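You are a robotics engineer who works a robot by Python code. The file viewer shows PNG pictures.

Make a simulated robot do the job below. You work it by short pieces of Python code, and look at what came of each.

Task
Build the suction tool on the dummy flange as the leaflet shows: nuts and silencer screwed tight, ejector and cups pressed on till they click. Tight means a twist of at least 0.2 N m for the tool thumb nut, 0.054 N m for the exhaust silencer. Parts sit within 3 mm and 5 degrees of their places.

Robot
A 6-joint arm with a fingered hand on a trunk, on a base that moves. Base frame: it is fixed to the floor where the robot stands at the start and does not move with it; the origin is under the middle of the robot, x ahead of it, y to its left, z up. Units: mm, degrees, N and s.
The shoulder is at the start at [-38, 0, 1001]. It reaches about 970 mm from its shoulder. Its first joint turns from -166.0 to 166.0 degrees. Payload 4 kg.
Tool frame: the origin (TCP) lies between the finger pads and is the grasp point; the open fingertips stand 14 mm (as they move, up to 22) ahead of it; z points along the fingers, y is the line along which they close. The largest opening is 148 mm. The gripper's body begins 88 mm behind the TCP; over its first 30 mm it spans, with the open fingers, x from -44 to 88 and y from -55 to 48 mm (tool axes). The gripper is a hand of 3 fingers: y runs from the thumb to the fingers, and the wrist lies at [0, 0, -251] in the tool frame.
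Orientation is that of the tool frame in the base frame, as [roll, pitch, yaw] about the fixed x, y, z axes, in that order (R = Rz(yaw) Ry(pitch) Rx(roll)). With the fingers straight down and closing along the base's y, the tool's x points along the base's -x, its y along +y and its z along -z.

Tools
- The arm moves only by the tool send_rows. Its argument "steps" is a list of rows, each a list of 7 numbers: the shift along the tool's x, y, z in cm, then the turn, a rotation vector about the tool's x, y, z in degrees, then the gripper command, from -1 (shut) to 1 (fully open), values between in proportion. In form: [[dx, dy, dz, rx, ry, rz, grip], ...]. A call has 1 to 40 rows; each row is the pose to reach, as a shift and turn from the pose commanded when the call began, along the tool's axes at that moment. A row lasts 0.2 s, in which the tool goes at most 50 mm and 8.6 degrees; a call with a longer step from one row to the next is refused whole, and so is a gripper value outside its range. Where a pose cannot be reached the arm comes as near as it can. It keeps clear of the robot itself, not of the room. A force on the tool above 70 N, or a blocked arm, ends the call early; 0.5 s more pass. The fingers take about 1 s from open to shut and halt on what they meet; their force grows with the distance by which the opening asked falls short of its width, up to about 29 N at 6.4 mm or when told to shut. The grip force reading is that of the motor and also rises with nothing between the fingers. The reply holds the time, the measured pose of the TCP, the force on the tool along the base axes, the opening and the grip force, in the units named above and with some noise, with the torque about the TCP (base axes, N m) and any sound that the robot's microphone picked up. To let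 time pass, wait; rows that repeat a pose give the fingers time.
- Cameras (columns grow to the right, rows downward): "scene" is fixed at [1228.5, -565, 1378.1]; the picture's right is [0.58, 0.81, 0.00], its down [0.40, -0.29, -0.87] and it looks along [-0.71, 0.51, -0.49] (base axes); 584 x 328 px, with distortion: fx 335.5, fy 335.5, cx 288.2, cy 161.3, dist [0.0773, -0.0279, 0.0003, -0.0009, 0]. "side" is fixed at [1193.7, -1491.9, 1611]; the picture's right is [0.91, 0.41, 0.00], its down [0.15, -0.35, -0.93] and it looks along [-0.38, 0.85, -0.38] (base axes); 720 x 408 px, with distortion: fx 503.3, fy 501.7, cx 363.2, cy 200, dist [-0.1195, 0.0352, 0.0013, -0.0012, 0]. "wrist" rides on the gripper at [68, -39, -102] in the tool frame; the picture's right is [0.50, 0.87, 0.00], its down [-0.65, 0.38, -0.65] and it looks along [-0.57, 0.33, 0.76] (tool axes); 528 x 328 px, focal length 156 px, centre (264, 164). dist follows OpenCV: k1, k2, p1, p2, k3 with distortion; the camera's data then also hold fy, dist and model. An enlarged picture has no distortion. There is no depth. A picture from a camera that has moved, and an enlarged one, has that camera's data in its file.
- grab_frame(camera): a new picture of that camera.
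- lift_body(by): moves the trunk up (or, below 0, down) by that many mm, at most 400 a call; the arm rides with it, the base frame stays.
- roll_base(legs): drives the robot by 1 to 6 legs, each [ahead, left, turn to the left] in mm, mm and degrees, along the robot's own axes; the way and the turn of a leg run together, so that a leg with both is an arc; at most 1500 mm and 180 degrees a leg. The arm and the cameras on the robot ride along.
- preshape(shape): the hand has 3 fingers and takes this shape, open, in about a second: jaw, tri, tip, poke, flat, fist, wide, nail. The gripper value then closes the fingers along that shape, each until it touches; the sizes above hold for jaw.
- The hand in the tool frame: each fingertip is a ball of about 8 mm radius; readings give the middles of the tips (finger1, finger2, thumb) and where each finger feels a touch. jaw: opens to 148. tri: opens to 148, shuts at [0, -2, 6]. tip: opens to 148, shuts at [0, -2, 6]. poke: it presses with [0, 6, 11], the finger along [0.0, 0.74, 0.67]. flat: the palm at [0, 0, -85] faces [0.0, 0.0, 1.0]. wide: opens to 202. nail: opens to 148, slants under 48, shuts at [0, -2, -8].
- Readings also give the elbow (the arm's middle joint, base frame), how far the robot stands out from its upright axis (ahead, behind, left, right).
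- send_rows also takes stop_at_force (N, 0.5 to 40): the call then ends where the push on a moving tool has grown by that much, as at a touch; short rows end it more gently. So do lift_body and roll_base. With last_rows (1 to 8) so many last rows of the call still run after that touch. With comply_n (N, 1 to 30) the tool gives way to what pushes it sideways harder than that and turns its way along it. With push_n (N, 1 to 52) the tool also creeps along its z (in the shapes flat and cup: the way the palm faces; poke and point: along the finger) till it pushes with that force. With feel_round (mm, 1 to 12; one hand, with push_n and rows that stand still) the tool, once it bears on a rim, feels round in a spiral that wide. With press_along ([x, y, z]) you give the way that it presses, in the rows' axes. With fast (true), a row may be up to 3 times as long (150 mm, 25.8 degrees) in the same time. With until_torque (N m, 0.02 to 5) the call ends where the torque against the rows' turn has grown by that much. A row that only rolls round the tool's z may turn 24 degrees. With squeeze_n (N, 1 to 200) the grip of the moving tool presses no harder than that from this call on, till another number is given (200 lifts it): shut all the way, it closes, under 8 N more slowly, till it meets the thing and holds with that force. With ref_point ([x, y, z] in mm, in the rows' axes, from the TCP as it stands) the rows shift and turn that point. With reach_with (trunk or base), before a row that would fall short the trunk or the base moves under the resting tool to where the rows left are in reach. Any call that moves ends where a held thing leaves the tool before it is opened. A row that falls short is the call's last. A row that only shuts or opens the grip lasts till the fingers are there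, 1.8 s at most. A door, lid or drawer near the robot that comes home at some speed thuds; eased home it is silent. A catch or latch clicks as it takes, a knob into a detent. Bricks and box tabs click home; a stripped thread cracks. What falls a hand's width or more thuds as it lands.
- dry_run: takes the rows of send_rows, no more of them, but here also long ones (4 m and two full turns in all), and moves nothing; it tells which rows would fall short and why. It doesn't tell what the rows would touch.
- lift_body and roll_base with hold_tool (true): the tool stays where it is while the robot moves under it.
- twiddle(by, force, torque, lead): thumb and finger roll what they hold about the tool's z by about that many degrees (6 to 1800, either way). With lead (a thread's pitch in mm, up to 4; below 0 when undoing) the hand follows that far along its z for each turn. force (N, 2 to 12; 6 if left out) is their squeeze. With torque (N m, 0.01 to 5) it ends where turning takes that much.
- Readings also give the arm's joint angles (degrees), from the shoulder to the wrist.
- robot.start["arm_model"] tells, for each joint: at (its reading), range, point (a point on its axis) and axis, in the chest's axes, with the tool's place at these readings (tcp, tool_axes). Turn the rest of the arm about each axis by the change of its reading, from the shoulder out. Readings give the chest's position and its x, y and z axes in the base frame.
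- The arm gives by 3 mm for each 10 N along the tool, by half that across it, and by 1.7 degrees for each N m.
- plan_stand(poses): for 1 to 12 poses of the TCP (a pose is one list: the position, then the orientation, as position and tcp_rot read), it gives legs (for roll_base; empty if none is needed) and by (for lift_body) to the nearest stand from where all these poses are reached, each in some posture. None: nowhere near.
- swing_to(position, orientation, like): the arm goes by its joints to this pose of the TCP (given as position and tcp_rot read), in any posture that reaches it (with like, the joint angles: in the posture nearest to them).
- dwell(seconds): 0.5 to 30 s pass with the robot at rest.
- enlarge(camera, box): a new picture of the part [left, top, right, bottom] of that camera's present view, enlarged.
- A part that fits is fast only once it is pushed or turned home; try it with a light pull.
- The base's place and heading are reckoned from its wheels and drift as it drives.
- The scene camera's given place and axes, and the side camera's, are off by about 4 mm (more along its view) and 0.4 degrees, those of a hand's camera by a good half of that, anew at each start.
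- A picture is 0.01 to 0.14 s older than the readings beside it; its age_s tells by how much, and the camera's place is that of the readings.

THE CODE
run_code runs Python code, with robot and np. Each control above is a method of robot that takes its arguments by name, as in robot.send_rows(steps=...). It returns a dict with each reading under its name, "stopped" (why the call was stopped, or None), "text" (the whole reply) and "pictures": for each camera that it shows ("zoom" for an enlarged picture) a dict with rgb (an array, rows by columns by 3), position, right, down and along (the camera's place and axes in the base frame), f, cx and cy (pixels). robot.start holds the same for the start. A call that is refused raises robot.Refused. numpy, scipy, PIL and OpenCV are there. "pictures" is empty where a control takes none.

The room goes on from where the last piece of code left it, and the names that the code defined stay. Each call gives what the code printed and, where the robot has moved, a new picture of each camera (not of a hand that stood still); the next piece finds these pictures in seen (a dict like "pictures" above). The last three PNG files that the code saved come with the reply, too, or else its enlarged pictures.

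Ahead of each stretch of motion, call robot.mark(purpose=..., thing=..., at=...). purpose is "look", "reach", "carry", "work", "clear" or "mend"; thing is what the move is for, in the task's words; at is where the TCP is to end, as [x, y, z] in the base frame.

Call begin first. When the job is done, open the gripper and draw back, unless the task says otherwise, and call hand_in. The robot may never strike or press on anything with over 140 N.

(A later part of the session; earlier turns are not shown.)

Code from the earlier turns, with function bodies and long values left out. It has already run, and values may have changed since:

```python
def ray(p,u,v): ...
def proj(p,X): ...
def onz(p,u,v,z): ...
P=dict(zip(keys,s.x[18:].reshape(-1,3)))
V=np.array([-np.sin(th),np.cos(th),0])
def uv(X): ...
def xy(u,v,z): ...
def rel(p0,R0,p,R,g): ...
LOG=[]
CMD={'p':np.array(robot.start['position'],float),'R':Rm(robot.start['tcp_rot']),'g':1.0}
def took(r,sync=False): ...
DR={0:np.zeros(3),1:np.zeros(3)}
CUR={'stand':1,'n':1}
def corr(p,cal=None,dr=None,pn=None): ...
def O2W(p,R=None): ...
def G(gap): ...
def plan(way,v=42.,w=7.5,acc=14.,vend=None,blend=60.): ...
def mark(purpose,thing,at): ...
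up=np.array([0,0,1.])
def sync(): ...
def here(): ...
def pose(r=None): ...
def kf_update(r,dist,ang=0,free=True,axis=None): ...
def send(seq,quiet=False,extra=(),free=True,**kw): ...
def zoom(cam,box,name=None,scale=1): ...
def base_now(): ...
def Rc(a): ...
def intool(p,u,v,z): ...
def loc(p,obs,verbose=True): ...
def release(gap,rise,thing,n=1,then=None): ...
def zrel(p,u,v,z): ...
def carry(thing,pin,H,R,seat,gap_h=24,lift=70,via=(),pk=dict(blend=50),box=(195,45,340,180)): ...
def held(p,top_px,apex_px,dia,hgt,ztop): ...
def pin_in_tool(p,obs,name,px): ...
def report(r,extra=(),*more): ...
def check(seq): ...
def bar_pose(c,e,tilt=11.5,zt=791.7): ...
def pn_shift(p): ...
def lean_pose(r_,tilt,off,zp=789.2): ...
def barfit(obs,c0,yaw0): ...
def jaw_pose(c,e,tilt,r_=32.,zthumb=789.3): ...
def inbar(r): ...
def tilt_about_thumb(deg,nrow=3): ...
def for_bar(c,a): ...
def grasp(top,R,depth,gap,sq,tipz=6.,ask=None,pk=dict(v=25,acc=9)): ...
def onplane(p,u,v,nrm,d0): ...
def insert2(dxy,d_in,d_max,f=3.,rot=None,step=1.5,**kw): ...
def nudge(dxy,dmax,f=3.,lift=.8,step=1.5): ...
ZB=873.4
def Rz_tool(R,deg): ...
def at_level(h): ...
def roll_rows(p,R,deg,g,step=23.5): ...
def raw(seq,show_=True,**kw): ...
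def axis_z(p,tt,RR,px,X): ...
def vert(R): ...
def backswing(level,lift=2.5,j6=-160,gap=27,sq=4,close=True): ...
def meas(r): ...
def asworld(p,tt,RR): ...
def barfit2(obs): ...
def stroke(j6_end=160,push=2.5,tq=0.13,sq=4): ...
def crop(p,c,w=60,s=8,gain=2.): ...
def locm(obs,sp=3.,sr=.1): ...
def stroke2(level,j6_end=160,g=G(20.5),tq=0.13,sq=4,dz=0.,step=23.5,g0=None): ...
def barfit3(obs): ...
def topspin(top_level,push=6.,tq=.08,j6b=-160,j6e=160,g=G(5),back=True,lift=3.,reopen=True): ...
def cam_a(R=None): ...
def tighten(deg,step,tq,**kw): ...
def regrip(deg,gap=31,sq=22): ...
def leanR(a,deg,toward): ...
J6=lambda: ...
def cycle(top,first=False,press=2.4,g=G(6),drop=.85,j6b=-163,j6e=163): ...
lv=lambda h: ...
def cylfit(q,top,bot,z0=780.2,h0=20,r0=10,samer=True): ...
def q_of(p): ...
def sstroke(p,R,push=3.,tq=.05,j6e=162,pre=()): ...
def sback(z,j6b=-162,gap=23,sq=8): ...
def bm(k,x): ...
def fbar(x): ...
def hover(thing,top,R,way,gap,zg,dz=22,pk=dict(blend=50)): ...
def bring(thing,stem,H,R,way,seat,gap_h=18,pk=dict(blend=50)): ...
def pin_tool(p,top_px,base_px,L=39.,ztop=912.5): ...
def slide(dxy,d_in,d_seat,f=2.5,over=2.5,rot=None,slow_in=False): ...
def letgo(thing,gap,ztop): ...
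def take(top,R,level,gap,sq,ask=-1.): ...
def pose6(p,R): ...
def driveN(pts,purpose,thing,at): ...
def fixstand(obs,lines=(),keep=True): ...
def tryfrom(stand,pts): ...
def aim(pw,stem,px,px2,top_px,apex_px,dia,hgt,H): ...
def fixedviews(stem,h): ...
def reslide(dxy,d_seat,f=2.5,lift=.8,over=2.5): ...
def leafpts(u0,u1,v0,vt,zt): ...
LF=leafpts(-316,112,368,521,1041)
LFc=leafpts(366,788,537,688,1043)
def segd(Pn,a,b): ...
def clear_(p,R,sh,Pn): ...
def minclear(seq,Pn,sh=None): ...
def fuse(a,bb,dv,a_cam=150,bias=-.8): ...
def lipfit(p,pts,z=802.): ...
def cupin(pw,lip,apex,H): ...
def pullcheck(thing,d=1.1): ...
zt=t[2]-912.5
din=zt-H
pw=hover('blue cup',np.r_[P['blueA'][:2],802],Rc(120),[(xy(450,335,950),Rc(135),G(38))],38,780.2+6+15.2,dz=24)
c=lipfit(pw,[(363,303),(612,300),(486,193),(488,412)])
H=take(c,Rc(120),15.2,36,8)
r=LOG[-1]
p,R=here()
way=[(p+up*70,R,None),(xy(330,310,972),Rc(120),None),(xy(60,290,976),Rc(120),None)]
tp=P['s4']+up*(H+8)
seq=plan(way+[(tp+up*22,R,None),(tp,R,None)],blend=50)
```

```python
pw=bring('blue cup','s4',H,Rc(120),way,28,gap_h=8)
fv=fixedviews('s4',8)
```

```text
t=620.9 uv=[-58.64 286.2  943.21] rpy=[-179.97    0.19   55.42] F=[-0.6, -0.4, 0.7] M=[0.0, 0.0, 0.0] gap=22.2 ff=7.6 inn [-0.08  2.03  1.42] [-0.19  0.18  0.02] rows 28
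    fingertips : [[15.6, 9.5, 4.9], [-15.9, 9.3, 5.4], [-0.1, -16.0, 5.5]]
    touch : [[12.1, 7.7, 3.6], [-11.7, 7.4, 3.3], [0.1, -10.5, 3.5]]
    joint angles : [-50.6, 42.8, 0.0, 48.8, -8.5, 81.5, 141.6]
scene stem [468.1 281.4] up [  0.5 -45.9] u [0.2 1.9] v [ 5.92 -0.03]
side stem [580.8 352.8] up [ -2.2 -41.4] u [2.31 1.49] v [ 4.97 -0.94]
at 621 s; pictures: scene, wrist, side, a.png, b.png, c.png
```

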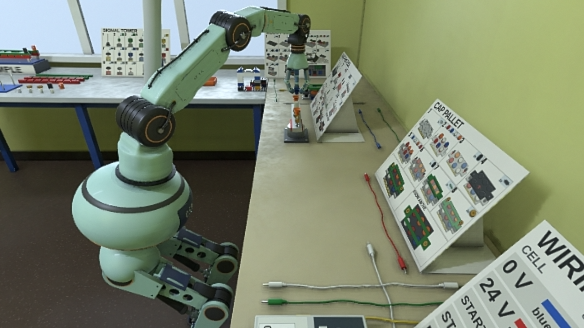

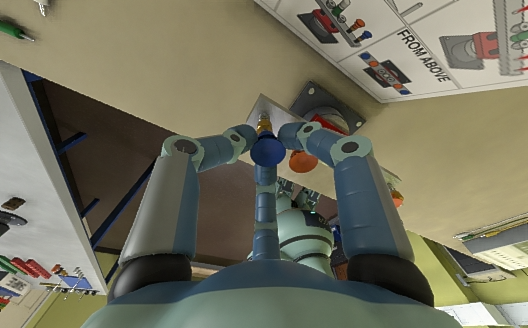

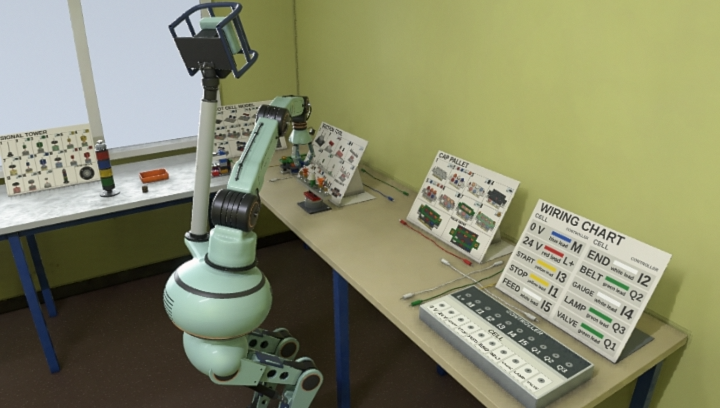

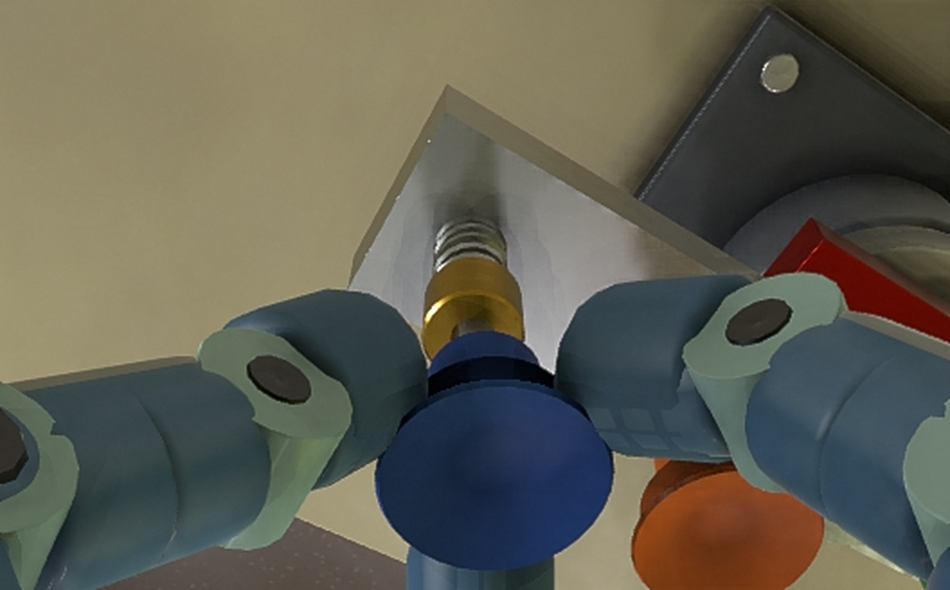

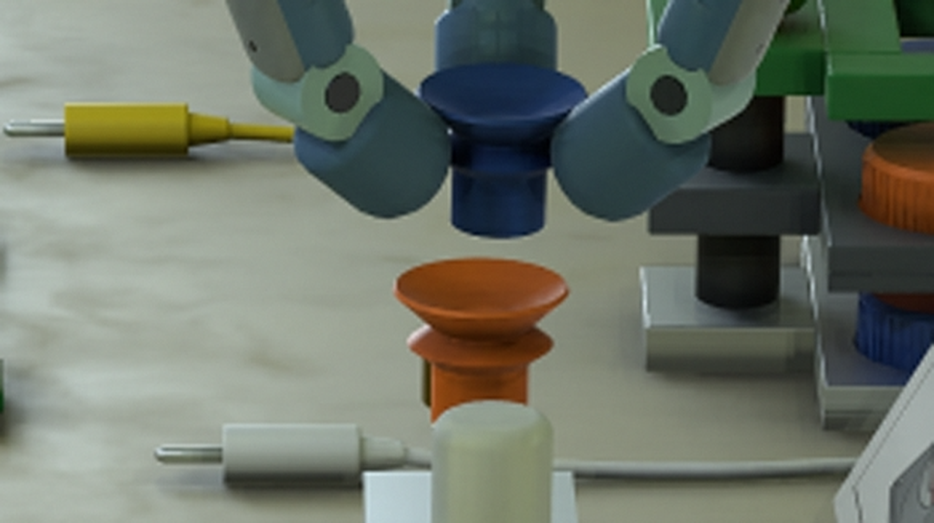

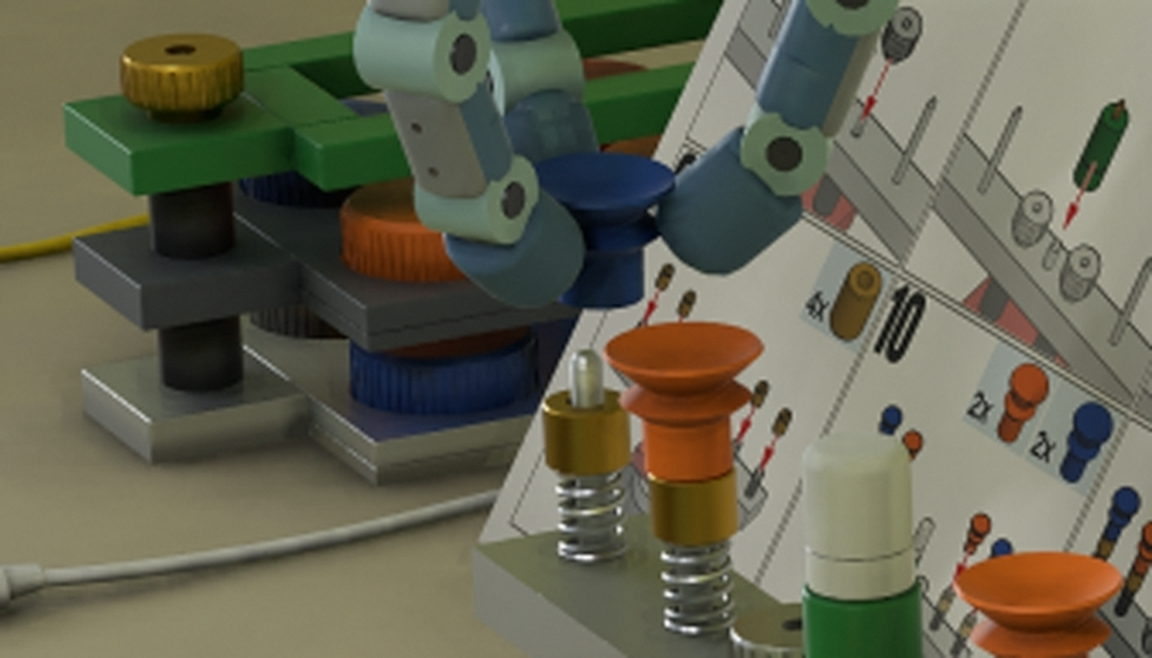

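```python
t,R=here(); zt=t[2]-912.5
lp,bb=cupin(pw,[(375,474),(614,470),(494,380),(494,570)],(486,332),H)
print('shaft',intool(pw,473,338,zt+11))
pz=zoom('wrist',(245,110,290,160),'a.png',1.8)
q=dict(seen['side']); z2=zoom('side',(300,168,304,172),'c.png',1.6)
```

```text
lip [-0.59  2.4  14.57] neck [-0.73  1.58 21.74]
shaft [-4.93  2.18 41.71]
at 621 s; pictures: a.png, c.png
```

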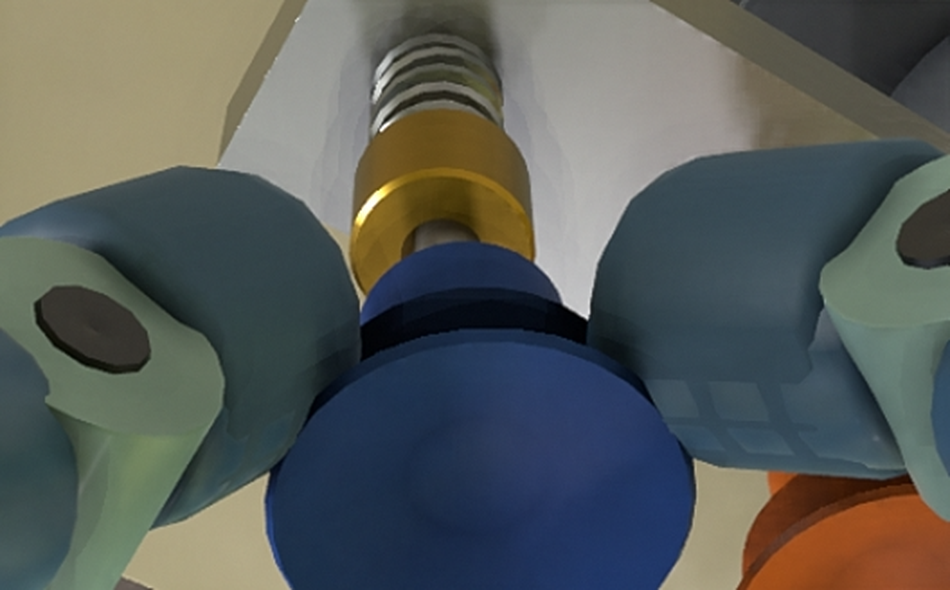

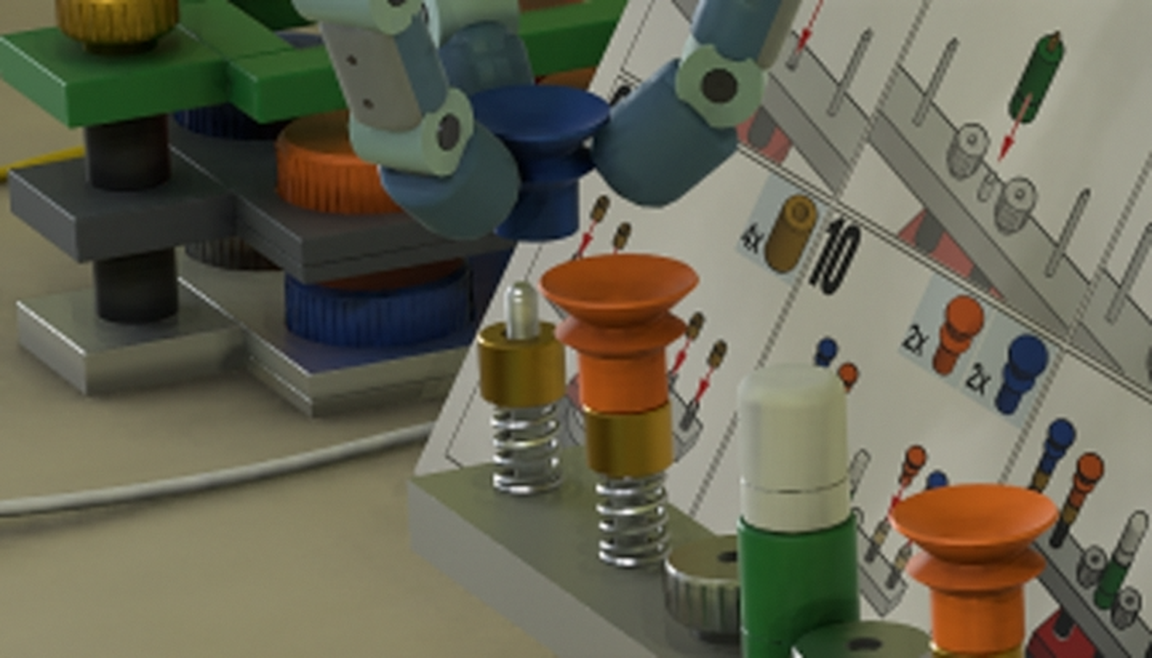

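```python
din=zt-H
mark('work','blue cup',np.r_[P['s4'][:2],ZB+28+H])
def press(dxy,din,f=4):
    p0,R=CMD['p'].copy(),CMD['R']; s=R@np.array([dxy[0],dxy[1],0.]); s[2]=0; R1=vert(R); g=CMD['g']
    ds=list(np.arange(din-1.2,din+11.1+2.6,1.6))
    seq=[(p0+s*.7-up*(din-3)*.35,R,g),(p0+s-up*(din-3)*.7,R1,g),(p0+s-up*(din-3),R1,g)]+[(p0+s-up*d,R1,g) for d in ds]
    r=robot.send_rows(steps=[[float(x) for x in rel(p0,R,*q)] for q in seq],stop_at_force=f); took(r)
    CMD['p'],CMD['R']=seq[-1][0].copy(),seq[-1][1]
    e=kf_update(r,20,0,True,up if r['stopped'] else None); report(r,('fingertips',),'inn',*e)
    print('    went down',round(p0[2]-pose()[0][2],1),'tip of pin at',round(din,1)); return r
r=press((-4.25,.9),din)
if r.get('heard'): r=pullcheck('blue cup',1.3)
pw=zoom('wrist',(220,80,310,170),'a.png',1.8)
fv=fixedviews('s4',0)
```

```text
t=624.5 uv=[-57.59 281.8  923.83] rpy=[-179.96   -0.09   55.41] F=[-1.1, 0.5, 0.4] M=[-0.01, 0.0, 0.01] gap=22.3 ff=8.0 inn [ 0.08 -0.52  2.79] [ 0.23 -0.05 -0.02]
    STOP stopped in row 13: the force on the tool changed by as much as was asked; the commanded po
    fingertips : [[16.5, 8.4, 4.8], [-15.9, 9.8, 5.1], [0.1, -17.0, 6.0]]
    touch : [[11.5, 7.4, 3.5], [-11.3, 6.5, 3.9], [0.0, -12.6, 4.4]]
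    heard : snap
    went down 19.4 tip of pin at 9.0
625.1 [104.6, 276.7, 924.7] [-0.7, 0.3, -1.5] [0.01, -0.01, -1.28] None None
scene stem [468.1 258.9] up [0. 0.] u [0.2 1.9] v [ 5.92 -0.03]
side stem [577.8 331.2] up [0. 0.] u [2.31 1.49] v [ 4.97 -0.94]
at 625 s; pictures: scene, wrist, side, a.png, b.png, c.png
```

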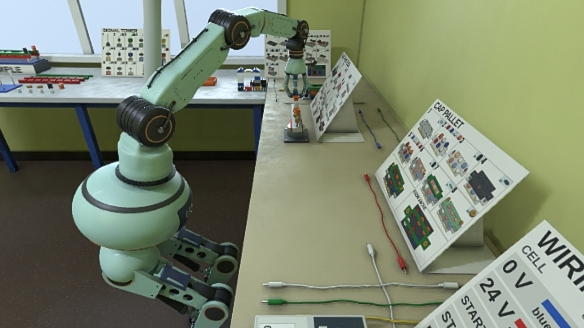

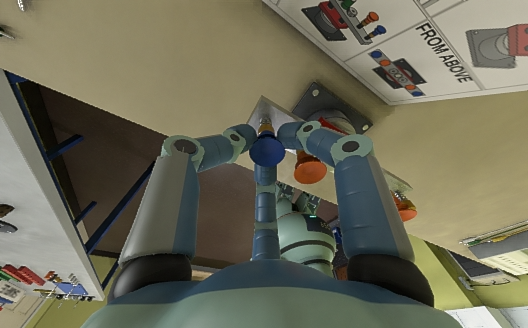

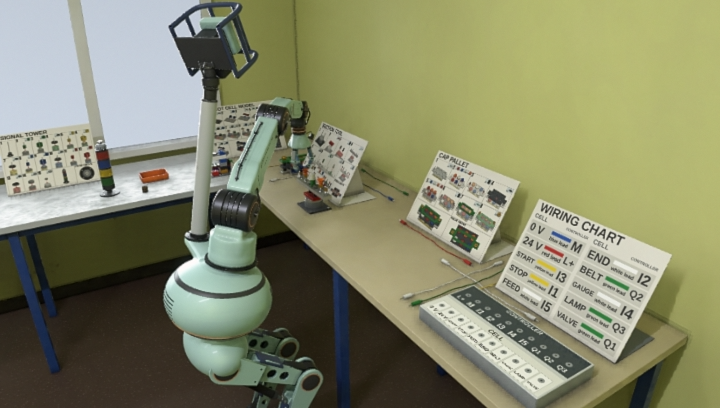

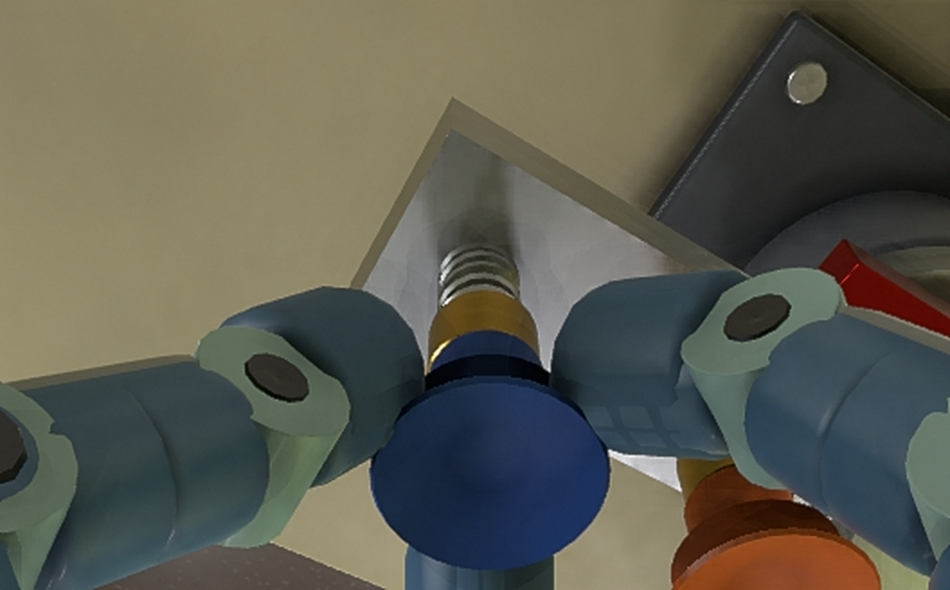

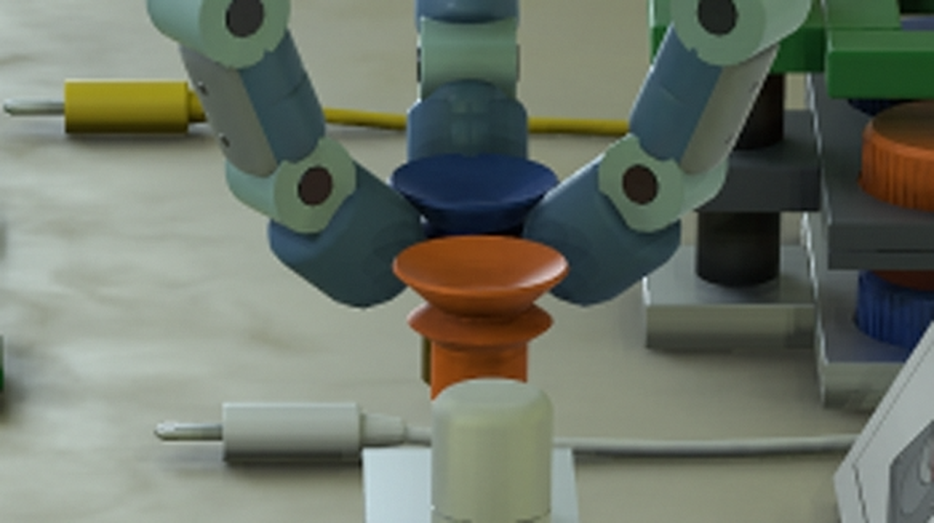

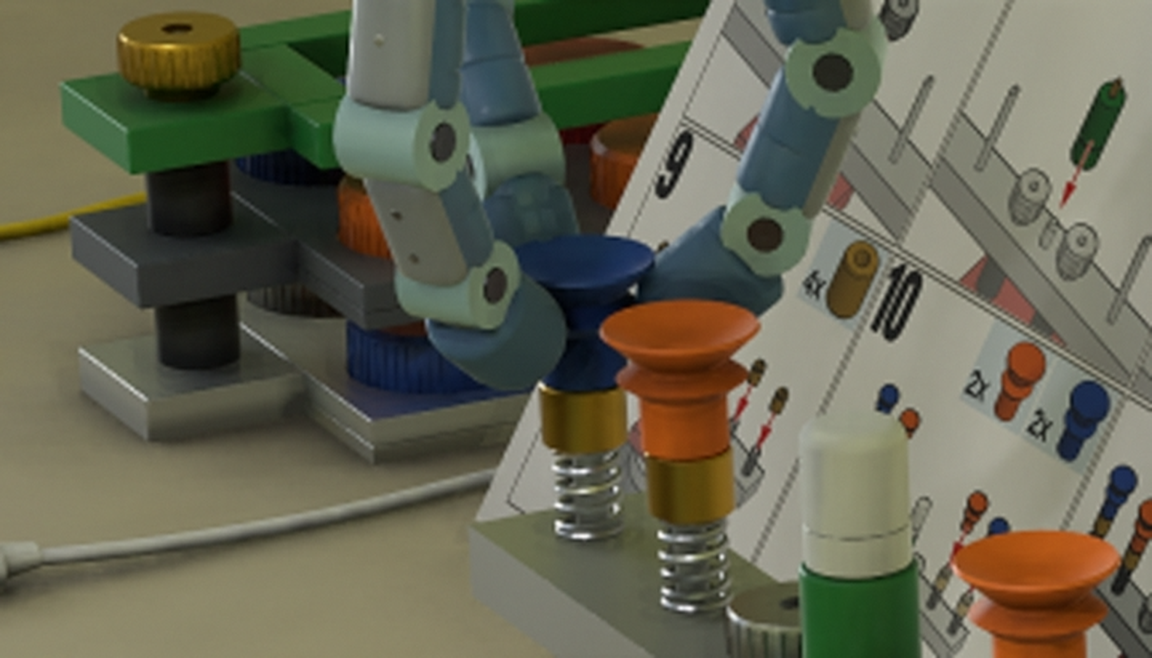

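```python
za=zoom('scene',(384,160,584,328),'a.png',1.9)
zb=zoom('side',(440,170,600,310),'b.png',1.5)
zc=zoom('scene',(275,20,325,110),'c.png',1.9)
```

```text
at 625 s; pictures: a.png, b.png, c.png
```

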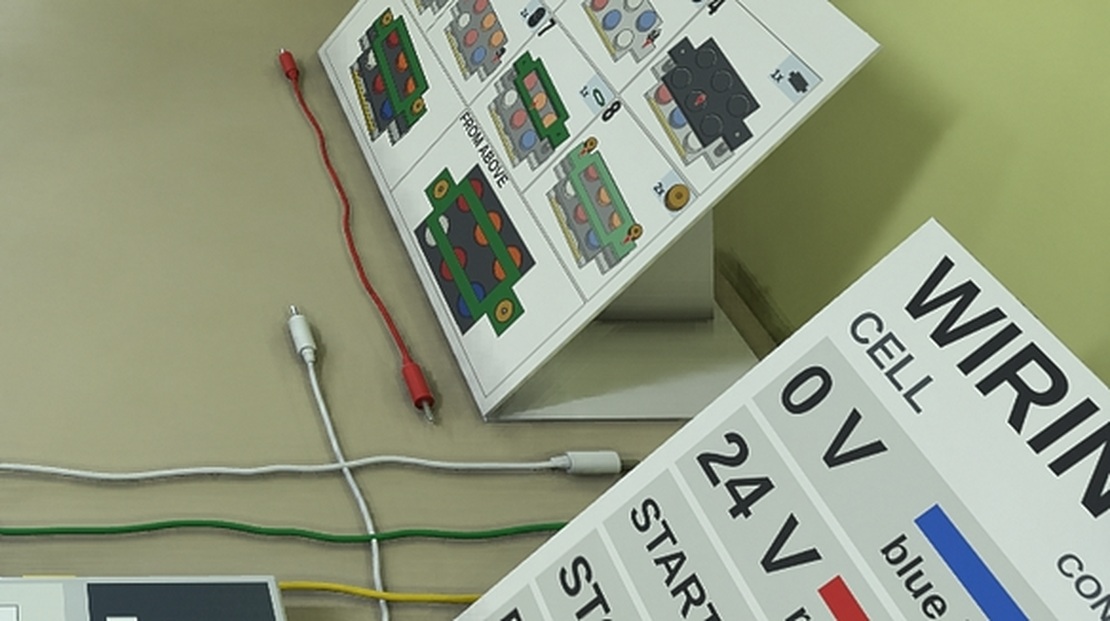

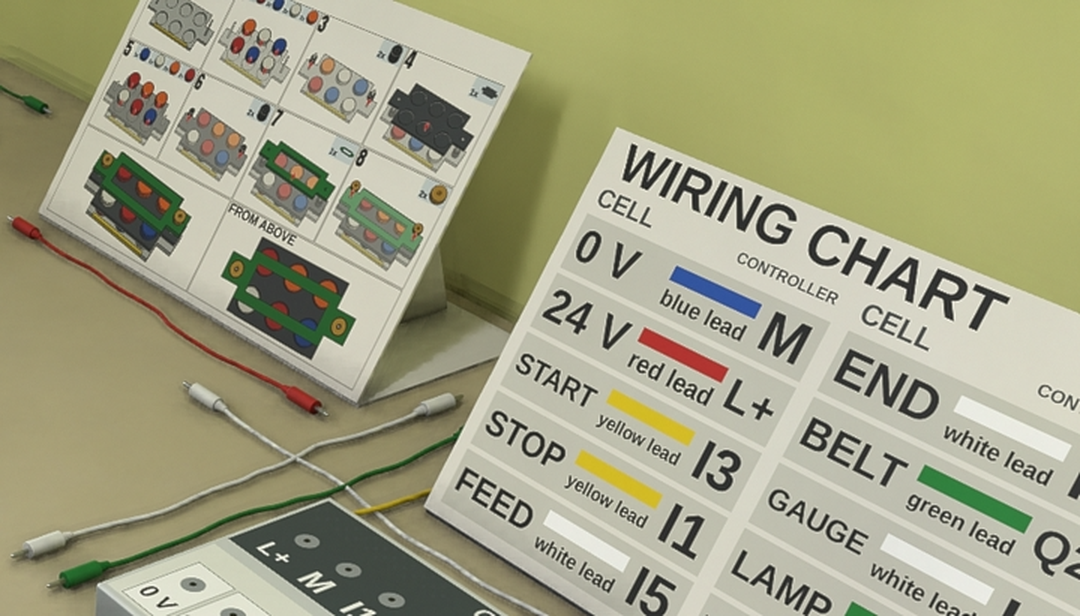

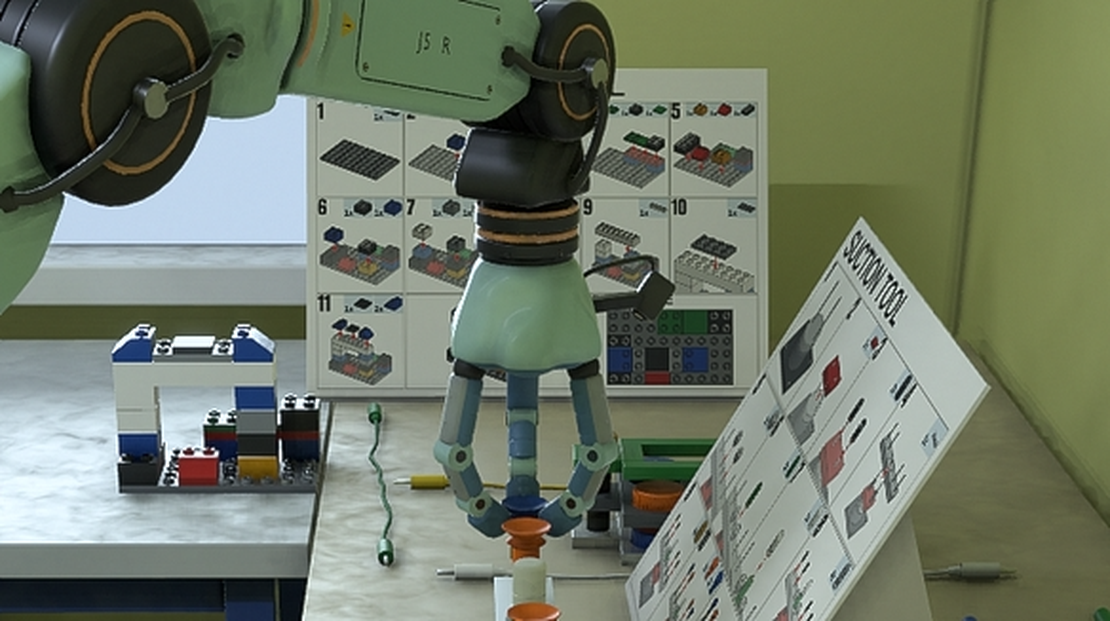

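```python
def tri2(o):
    A=np.zeros((3,3));b=np.zeros(3)
    for q,px in o:
        oo,d=ray(corr(q),*px); d=d/np.linalg.norm(d); M=np.eye(3)-np.outer(d,d); A+=M; b+=M@oo
    X=np.linalg.solve(A,b); return uv(X).round(1),[ (proj(corr(q),X)-px).round(1) for q,px in o]
print('cap top',tri2([(za,(881,45)),(zb,(532,55))]))
print('cap bot',tri2([(za,(486,420)),(zb,(358,404))]))
print('wir top',tri2([(za,(932,218)),(zb,(617,128))]))
print('wir bot',uv(onz(corr(zb),427,512,781)))
print('white plug',tri2([(za,(595,462)),(zb,(438,405))]))
print('plate edge',uv(onz(corr(za),690,419,782)),uv(onz(corr(zb),497,358,782)))
qq=corr(zc); t,R=here(); A=proj(qq,t); sv=(proj(qq,t+V*10)-A)[0]/10; sz=(proj(qq,t+up*10)-A)[1]/10; print(A,sv,sz)
for n,px in dict(knR=(613,455),knL=(434,455),bodyR=(599,345),bodyL=(452,345),camtip=(676,290),camtop=(655,255),cambot=(655,320),wrL=(455,190),wrR=(613,70)).items():
    print(n,round((px[0]-A[0])/sv),round((px[1]-A[1])/sz))
```

```text
cap top (array([ 784.4,  692.3, 1040.2]), [array([0.3, 1.1]), array([-0.4, -0.6])])
cap bot (array([789.3, 538.1, 782.6]), [array([-0.6, -1.1]), array([0.7, 0.6])])
wir top (array([ 921.4,  626.8, 1041. ]), [array([0.2, 0.2]), array([-0.1, -0.1])])
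wir bot [926.2  473.16 781.  ]
white plug (array([821.7, 590.5, 782.1]), [array([-0.1, -0.2]), array([0.1, 0.1])])
plate edge [790.61 661.54 782.  ] [791.43 687.22 782.  ]
[517.57 505.38] 1.6525686713263894 -1.6103841715137377
knR 58 31
knL -51 31
bodyR 49 100
bodyL -40 100
camtip 96 134
camtop 83 155
cambot 83 115
wrL -38 196
wrR 58 270
at 625 s; pictures: none, as the robot has not moved
```

```python
zd=zoom('side',(255,85,335,175),'a.png',1.5)
qq=corr(zd); t,R=here(); W=t+up*251; A=proj(qq,W); print(A,(proj(qq,W+qq['right']*10)-A)/10,proj(qq,t))
print(uv(P['blueA']), [k for k in P if 'blue' in k.lower()])
```

```text
[556.51 170.02] [ 1.65 -0.  ] [577.98 562.45]
[804.35 404.67 801.15] ['blueA']
at 625 s; pictures: a.png
```

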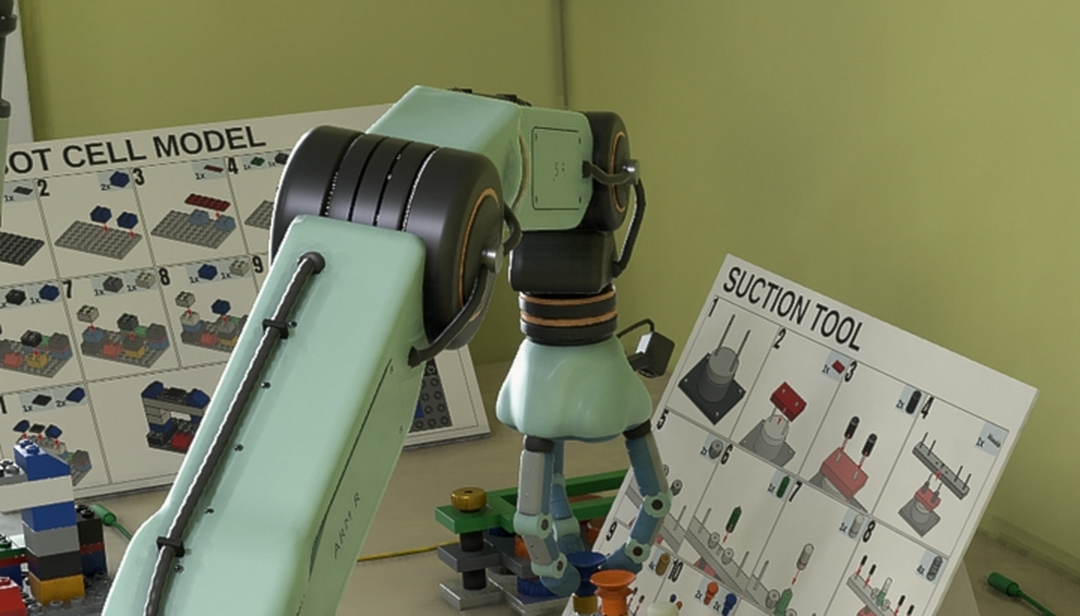

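```python
for st in [(740,35,90),(740,35,100),(720,20,100),(730,35,105)]:
    print(st)
    for nm,pts in dict(s1=[((500,330,900),200),((500,330,900),285),((300,300,950),295),((174,284,965),300),((174,284,922),300)],blueB=[((600,330,900),200),((840,450,850),285),((861,643,830),285),((861,643,801),285)]).items():
        print('  ',nm,tryfrom(np.array(st),pts)[:150])
def quad(a,b,du,n=40):
    return np.array([np.array(a)*(1-s)+np.array(b)*s+[d,0,0] for s in np.linspace(0,1,70) for d in np.r_[0,np.sign(du)*np.geomspace(4,abs(du),14)]])
CAPL=quad((789.3,538,782),(785,692,1041),-300); WIR=quad((926,473,781),(921.4,627,1041),300)
def handpts(p,R,gap,sh):
    q=lambda w:uv(p+R@np.array(w,float)); S=[]; rt=gap/2+8
    for ph in(-90,30,150):
        e=np.array([np.cos(np.radians(ph)),np.sin(np.radians(ph))])
        ch=[(rt,6,8.5),(rt+15,-12,12),(47+.4*(gap-23),-40,13),(39,-88,12)]
        for (r0,z0,a0),(r1,z1,a1) in zip(ch,ch[1:]):
            for s in np.linspace(0,1,4): S.append(('finger',q(np.r_[e*(r0+(r1-r0)*s),z0+(z1-z0)*s]),a0+(a1-a0)*s))
        S.append(('body',q(np.r_[e*27,-103]),25))
    for z,a in((-105,46),(-130,41),(-160,33),(-185,33),(-205,42)): S.append(('body',q([0,0,z]),a))
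    c=np.array([.866,-.5])
    for r_,z in((80,-108),(88,-122),(70,-135)): S.append(('cam',q(np.r_[c*r_,z]),20))
    W=q([0,0,-251]); hz=W-sh; hz[2]=0; hz/=np.linalg.norm(hz); rgt=np.array([hz[1],-hz[0],0])
    S+=[('wrist',W,44),('cable',W+rgt*47,7),('cable',W+rgt*47-[0,0,25],7),('cable',W+rgt*47-hz*30,7)]
    for d in(40,80,120,160): S.append(('forearm',W-hz*d*.88+np.array([0,0,d*.47]),42))
    return S
def slot(seq,sh,world=True):
    out={}
    for p_,R_,gap in seq:
        for n,c,a in handpts(p_,R_,gap,sh):
            for nm,Pn in(('cap',CAPL),('wir',WIR)):
                d=np.linalg.norm(Pn-c,axis=1).min()-a; k=(nm,n)
                if d<out.get(k,(1e9,))[0]: out[k]=(round(d),int(uv(p_)[1]))
    return {k:v for k,v in out.items() if v[0]<45}
sh=np.array([747,-2,1000.])
for a_,lean in((285,0),(285,3),(275,3),(292,3)):
    R_=leanR(a_,lean,180); pts=[(843,430,850),(846,520,835),(848,585,828),(861,643,825),(861,643,801)]
    tt_=np.linspace(0,4,60); seq=[(xy(*[np.interp(t_,range(5),[q[i] for q in pts]) for i in range(3)]),R_,np.interp(t_,[0,2,3],[24,24,36])) for t_ in tt_]
    print(a_,lean,uv(seq[-1][0]+R_@[0,0,-251]).round(),slot(seq,sh))
```

```text
(740, 35, 90)
   s1 would fall short: row 4, 5 (row 4: joint 6 at its end (1 is at the shoulder); short by 60.0 mm and 164.0 degrees; another posture of the arm reaches t
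   blueB every row is in reach
(740, 35, 100)
   s1 every row is in reach
   blueB every row is in reach
(720, 20, 100)
   s1 every row is in reach
   blueB every row is in reach
(730, 35, 105)
   s1 every row is in reach
   blueB every row is in reach
285 0 [ 861.  643. 1052.] {('cap', 'finger'): (19, 614), ('wir', 'finger'): (19, 538), ('cap', 'body'): (22, 602), ('wir', 'body'): (21, 638), ('wir', 'cam'): (20, 643), ('wir', 'wrist'): (19, 643), ('wir', 'cable'): (9, 643), ('wir', 'forearm'): (33, 643)}
285 3 [ 848.  643. 1052.] {('cap', 'finger'): (17, 610), ('wir', 'finger'): (21, 538), ('cap', 'body'): (17, 610), ('wir', 'body'): (30, 569), ('wir', 'cam'): (26, 643), ('cap', 'wrist'): (35, 643), ('wir', 'wrist'): (32, 643), ('wir', 'cable'): (21, 643), ('wir', 'forearm'): (44, 643)}
275 3 [ 848.  643. 1052.] {('cap', 'finger'): (11, 614), ('wir', 'finger'): (24, 551), ('cap', 'body'): (17, 610), ('wir', 'body'): (32, 643), ('wir', 'cam'): (41, 642), ('cap', 'wrist'): (35, 643), ('wir', 'wrist'): (32, 643), ('wir', 'cable'): (21, 643), ('wir', 'forearm'): (44, 643)}
292 3 [ 848.  643. 1052.] {('cap', 'finger'): (22, 614), ('wir', 'finger'): (20, 534), ('cap', 'body'): (17, 610), ('wir', 'body'): (29, 569), ('wir', 'cam'): (16, 643), ('cap', 'wrist'): (35, 643), ('wir', 'wrist'): (32, 643), ('wir', 'cable'): (21, 643), ('wir', 'forearm'): (44, 643)}
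at 625 s; pictures: scene, wrist, side
```

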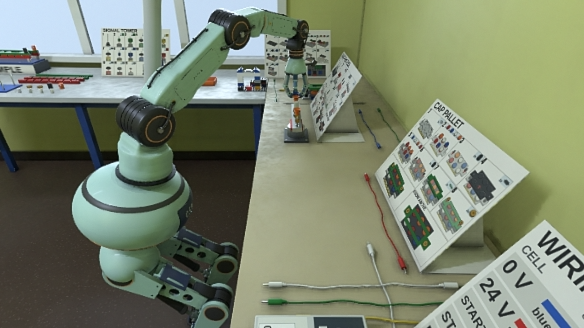

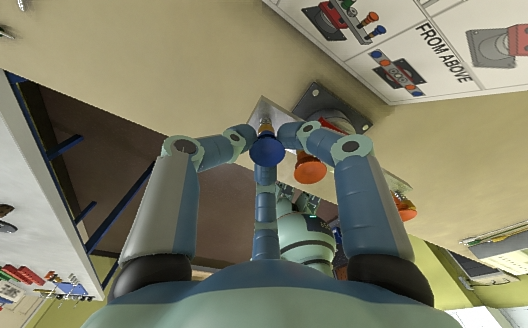

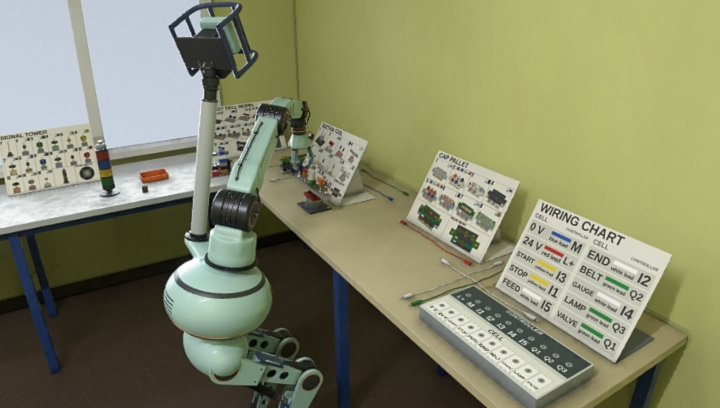

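```python
letgo('blue cup',36,962)
z2=zoom('side',(300,165,334,198),'c.png',1.2)
b,h=base_now(); bw=uv(O2W(b)); h0=h+34.6+DR[CUR['stand']][2]; print(bw,h0)
tp=xy(bw[0]+163,bw[1]+347,905)
mark('reach','blue cup',tp)
seq=plan([(xy(60,275,975),Rc(150),G(32)),(xy(260,250,965),Rc(200),G(26)),(tp,Rc(275),G(24))],blend=60,w=8.3)
c=check(seq); print(len(seq),c,minclear(seq,LF)); assert 'every row' in c and len(seq)<=40
r=send(seq,extra=('joint angles',))
```

```text
t=627.1 uv=[-57.19 281.97 961.81] rpy=[-179.94   -0.16   55.4 ] F=[0.3, -0.6, 0.3] M=[0.01, 0.0, -0.01] gap=38.4 ff=0.0 inn [ 1.37 -0.31 -0.52] [ 0.17 -0.05 -0.02] rows 5
[ 431.47 -119.09    0.  ] 90.32182482738921
23 every row is in reach ({'tips': 135, 'knuckles': 133, 'body': 162, 'cam': 131, 'forearm': 254}, 684, array([ 429., -156., 1000.]))
t=632.1 uv=[594.71 227.83 905.48] rpy=[-179.95   -0.18 -149.65] F=[-0.2, 0.0, 0.0] M=[0.0, -0.01, -0.03] gap=23.7 ff=0.0 inn [ 0.25 -0.34  0.8 ] [-0.19  0.18 -0.06] rows 23
    joint angles : [25.9, 4.3, 0.0, 116.2, 6.3, 49.6, -94.2]
at 632 s; pictures: scene, wrist, side, c.png
```

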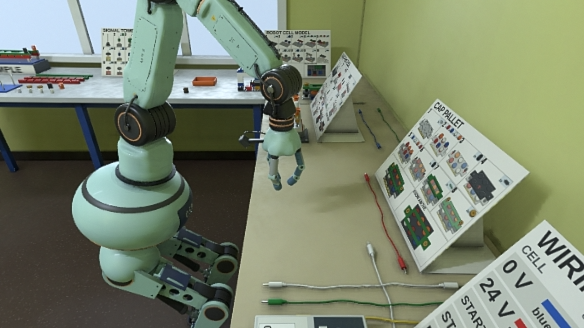

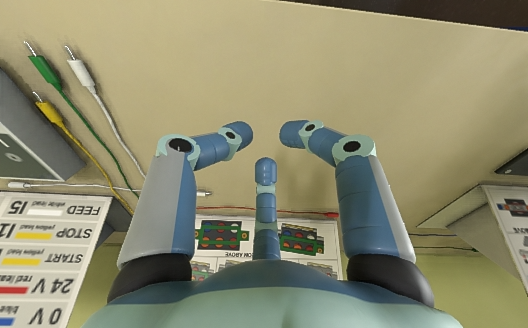

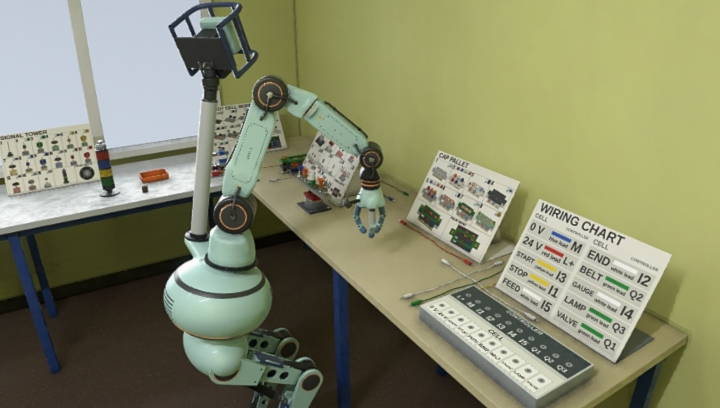

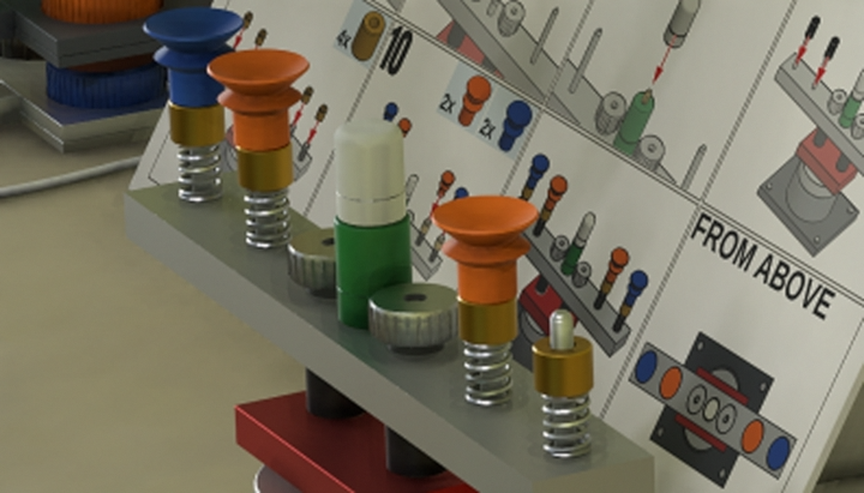

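```python
r=driveN([(620,-114,90.3),(738,28,100)],'reach','blue cup',xy(838,398,905))
print(uv(here()[0]))
pw=zoom('wrist',(130,120,400,288),'a.png',1.9)
pw0=zoom('wrist',(0,0,528,328),'b.png',1.9)
```

```text
[[   4.  -188.6    0. ]
 [ 131.  -130.5    9.7]]
t=636.1 uv=[839.15 395.92 906.12] rpy=[-179.83   -0.12 -140.18] F=[-0.3, -0.5, -0.1] M=[0.01, 0.0, 0.02] gap=23.7 ff=0.1
    joint angles : [25.9, 4.3, 0.0, 116.2, 6.2, 49.6, -94.0]
    robot x, y, heading : [602.9, -385.4, 64.7]
base uv [731.14  26.59   0.  ] 99.8900046037848
[839.15 395.92 906.12]
at 636 s; pictures: scene, wrist, side, a.png, b.png
```

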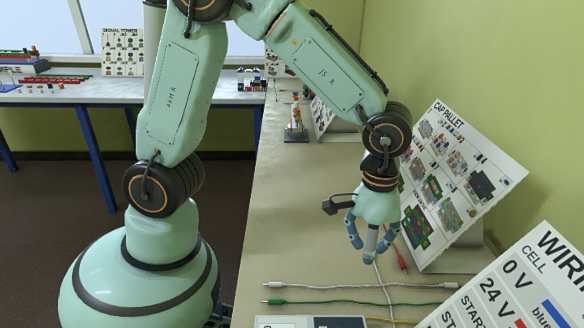

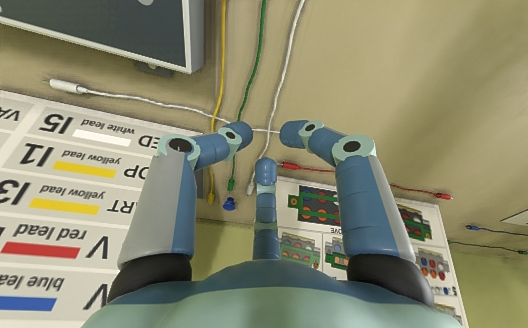

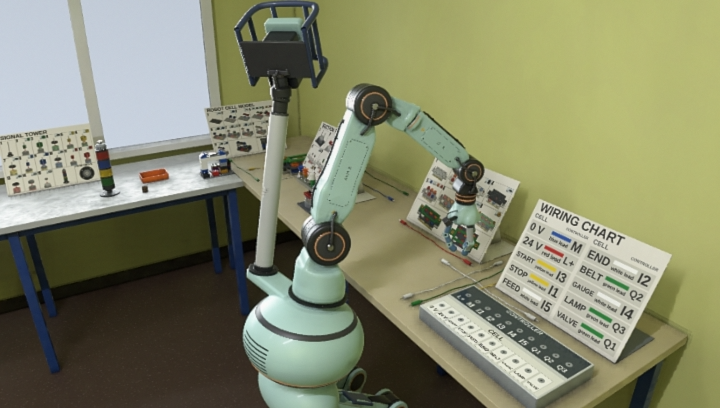

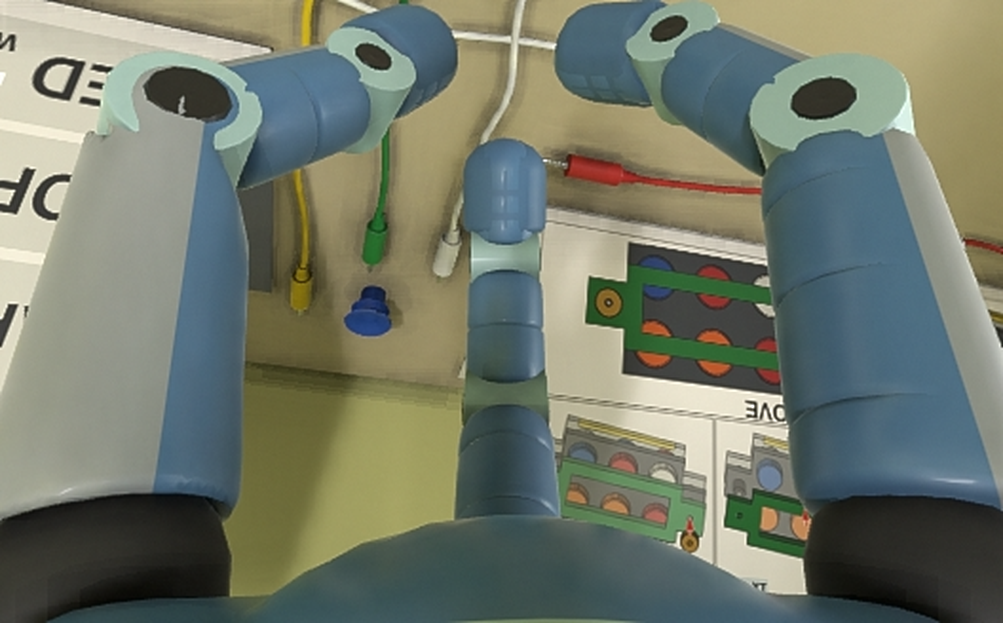

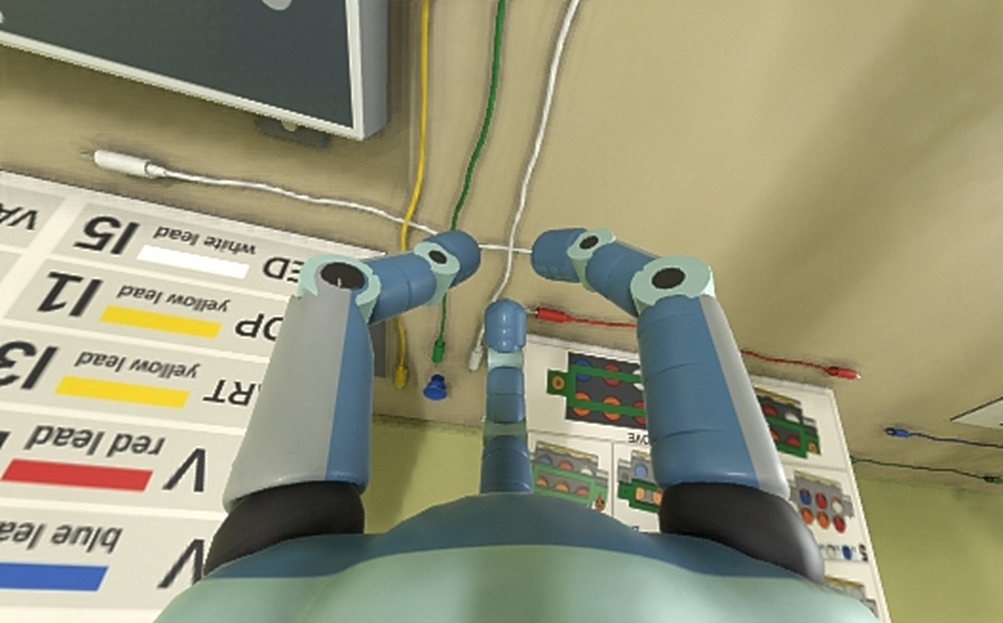

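```python
def lm(n,o):
    X,e=tri2(o); P[n]=xy(*X); print(n,X,e)
lm('wplug',[(za,(595,462)),(zb,(438,405))])
lm('rplugR',[(za,(417,385)),(zb,(303,399))])
lm('rplugL',[(za,(289,67)),(zb,(25,227))])
lm('cross',[(za,(346,466)),(zb,(297,458))])
P['wirBL']=xy(926.2,473.2,781)
for n,(q,px) in dict(wplug=(pw,(446,259)),rplugR=(pw,(592,170)),cross=(pw,(516,40)),wirBL=(pw,(273,52)),rplugL=(pw0,(845,373))).items():
    print(n,uv(zrel(q,*px,P[n][2])),uv(P[n]))
fixstand([(pw,dict(wplug=(446,259),rplugR=(592,170),cross=(516,40),wirBL=(273,52))),(pw0,dict(rplugL=(845,373)))])
cB=zrel(pw,368,321,802); print('cup',uv(cB),uv(zrel(pw,373,293,780.2)),'hand',uv(here()[0]))
for n,px,z in(('green tip',(371,271),785),('green body end',(373,263),785),('yellow body',(301,290),785),('yellow tip',(301,317),785),('wall',(350,378),780.2),('plate',(272,293),782),('capplate',(460,375),782)):
    print(n,uv(zrel(pw,*px,z)).round())
```

```text
wplug [821.7 590.5 782.1] [array([-0.1, -0.2]), array([0.1, 0.1])]
rplugR [763.8 504.1 785.3] [array([-0.2, -0.5]), array([0.3, 0.3])]
rplugL [391.7 506.2 784.5] [array([-0.2, -1.6]), array([0.6, 1.4])]
cross [821.  446.1 780.2] [array([0. , 0.1]), array([-0., -0.])]
wplug [821.7  594.16 782.1 ] [821.7 590.5 782.1]
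rplugR [763.36 502.68 785.3 ] [763.8 504.1 785.3]
cross [820.08 443.44 780.2 ] [821.  446.1 780.2]
wirBL [922.64 475.36 781.  ] [926.2 473.2 781. ]
rplugL [383.62 502.91 784.5 ] [391.7 506.2 784.5]
drift [14.03 -7.88  0.55] -> [11.65 -4.5  -0.11] res max 3.3 last pn [ 0.02  0.09 -0.09]
cup [863.27 639.68 802.  ] [863.59 641.15 780.2 ] hand [839.53 396.08 906.12]
green tip [867. 613. 785.]
green body end [866. 605. 785.]
yellow body [908. 642. 785.]
yellow tip [907. 672. 785.]
wall [870. 753. 780.]
plate [926. 654. 782.]
capplate [790. 725. 782.]
at 636 s; pictures: none, as the robot has not moved
```

```python
cB=xy(863.4,640.3,802); RB=leanR(286,2.5,180); gp=np.r_[cB[:2],801.4]
sh=uv(O2W(np.array(LOG[-1]['chest position'])+30*np.array(LOG[-1]['chest axes'][0])))
wayB=[(xy(847,495,850),RB,G(24)),(xy(851,580,832),RB,G(27)),(gp+up*24,RB,G(37))]
seq=plan(wayB,v=32,blend=40); seq+=[seq[-1]]
def dense(seq):
    S=[(CMD['p'],CMD['R'],CMD['g'])]+seq; out=[]
    for A,B in zip(S,S[1:]):
        for s in(.25,.5,.75,1): 
            p_,R_=O2W(A[0]+(B[0]-A[0])*s,B[1]); g=A[2]+(B[2]-A[2])*s; out.append((p_,R_,np.interp(g,[G(x) for x in(0,20,40,60)],[0,20,40,60])))
    return out
print(len(seq),check(seq),sh.round(),slot(dense(seq)+[(gp,RB,37),(gp+up*12,RB,37)],sh))
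```

```text
12 every row is in reach [ 735.   -7. 1002.] {('cap', 'finger'): (21, 614), ('wir', 'finger'): (17, 543), ('cap', 'body'): (22, 614), ('wir', 'body'): (25, 581), ('wir', 'cam'): (21, 640), ('cap', 'wrist'): (40, 640), ('wir', 'wrist'): (27, 640), ('wir', 'cable'): (16, 640), ('wir', 'forearm'): (42, 640)}
at 636 s; pictures: scene, wrist, side
```

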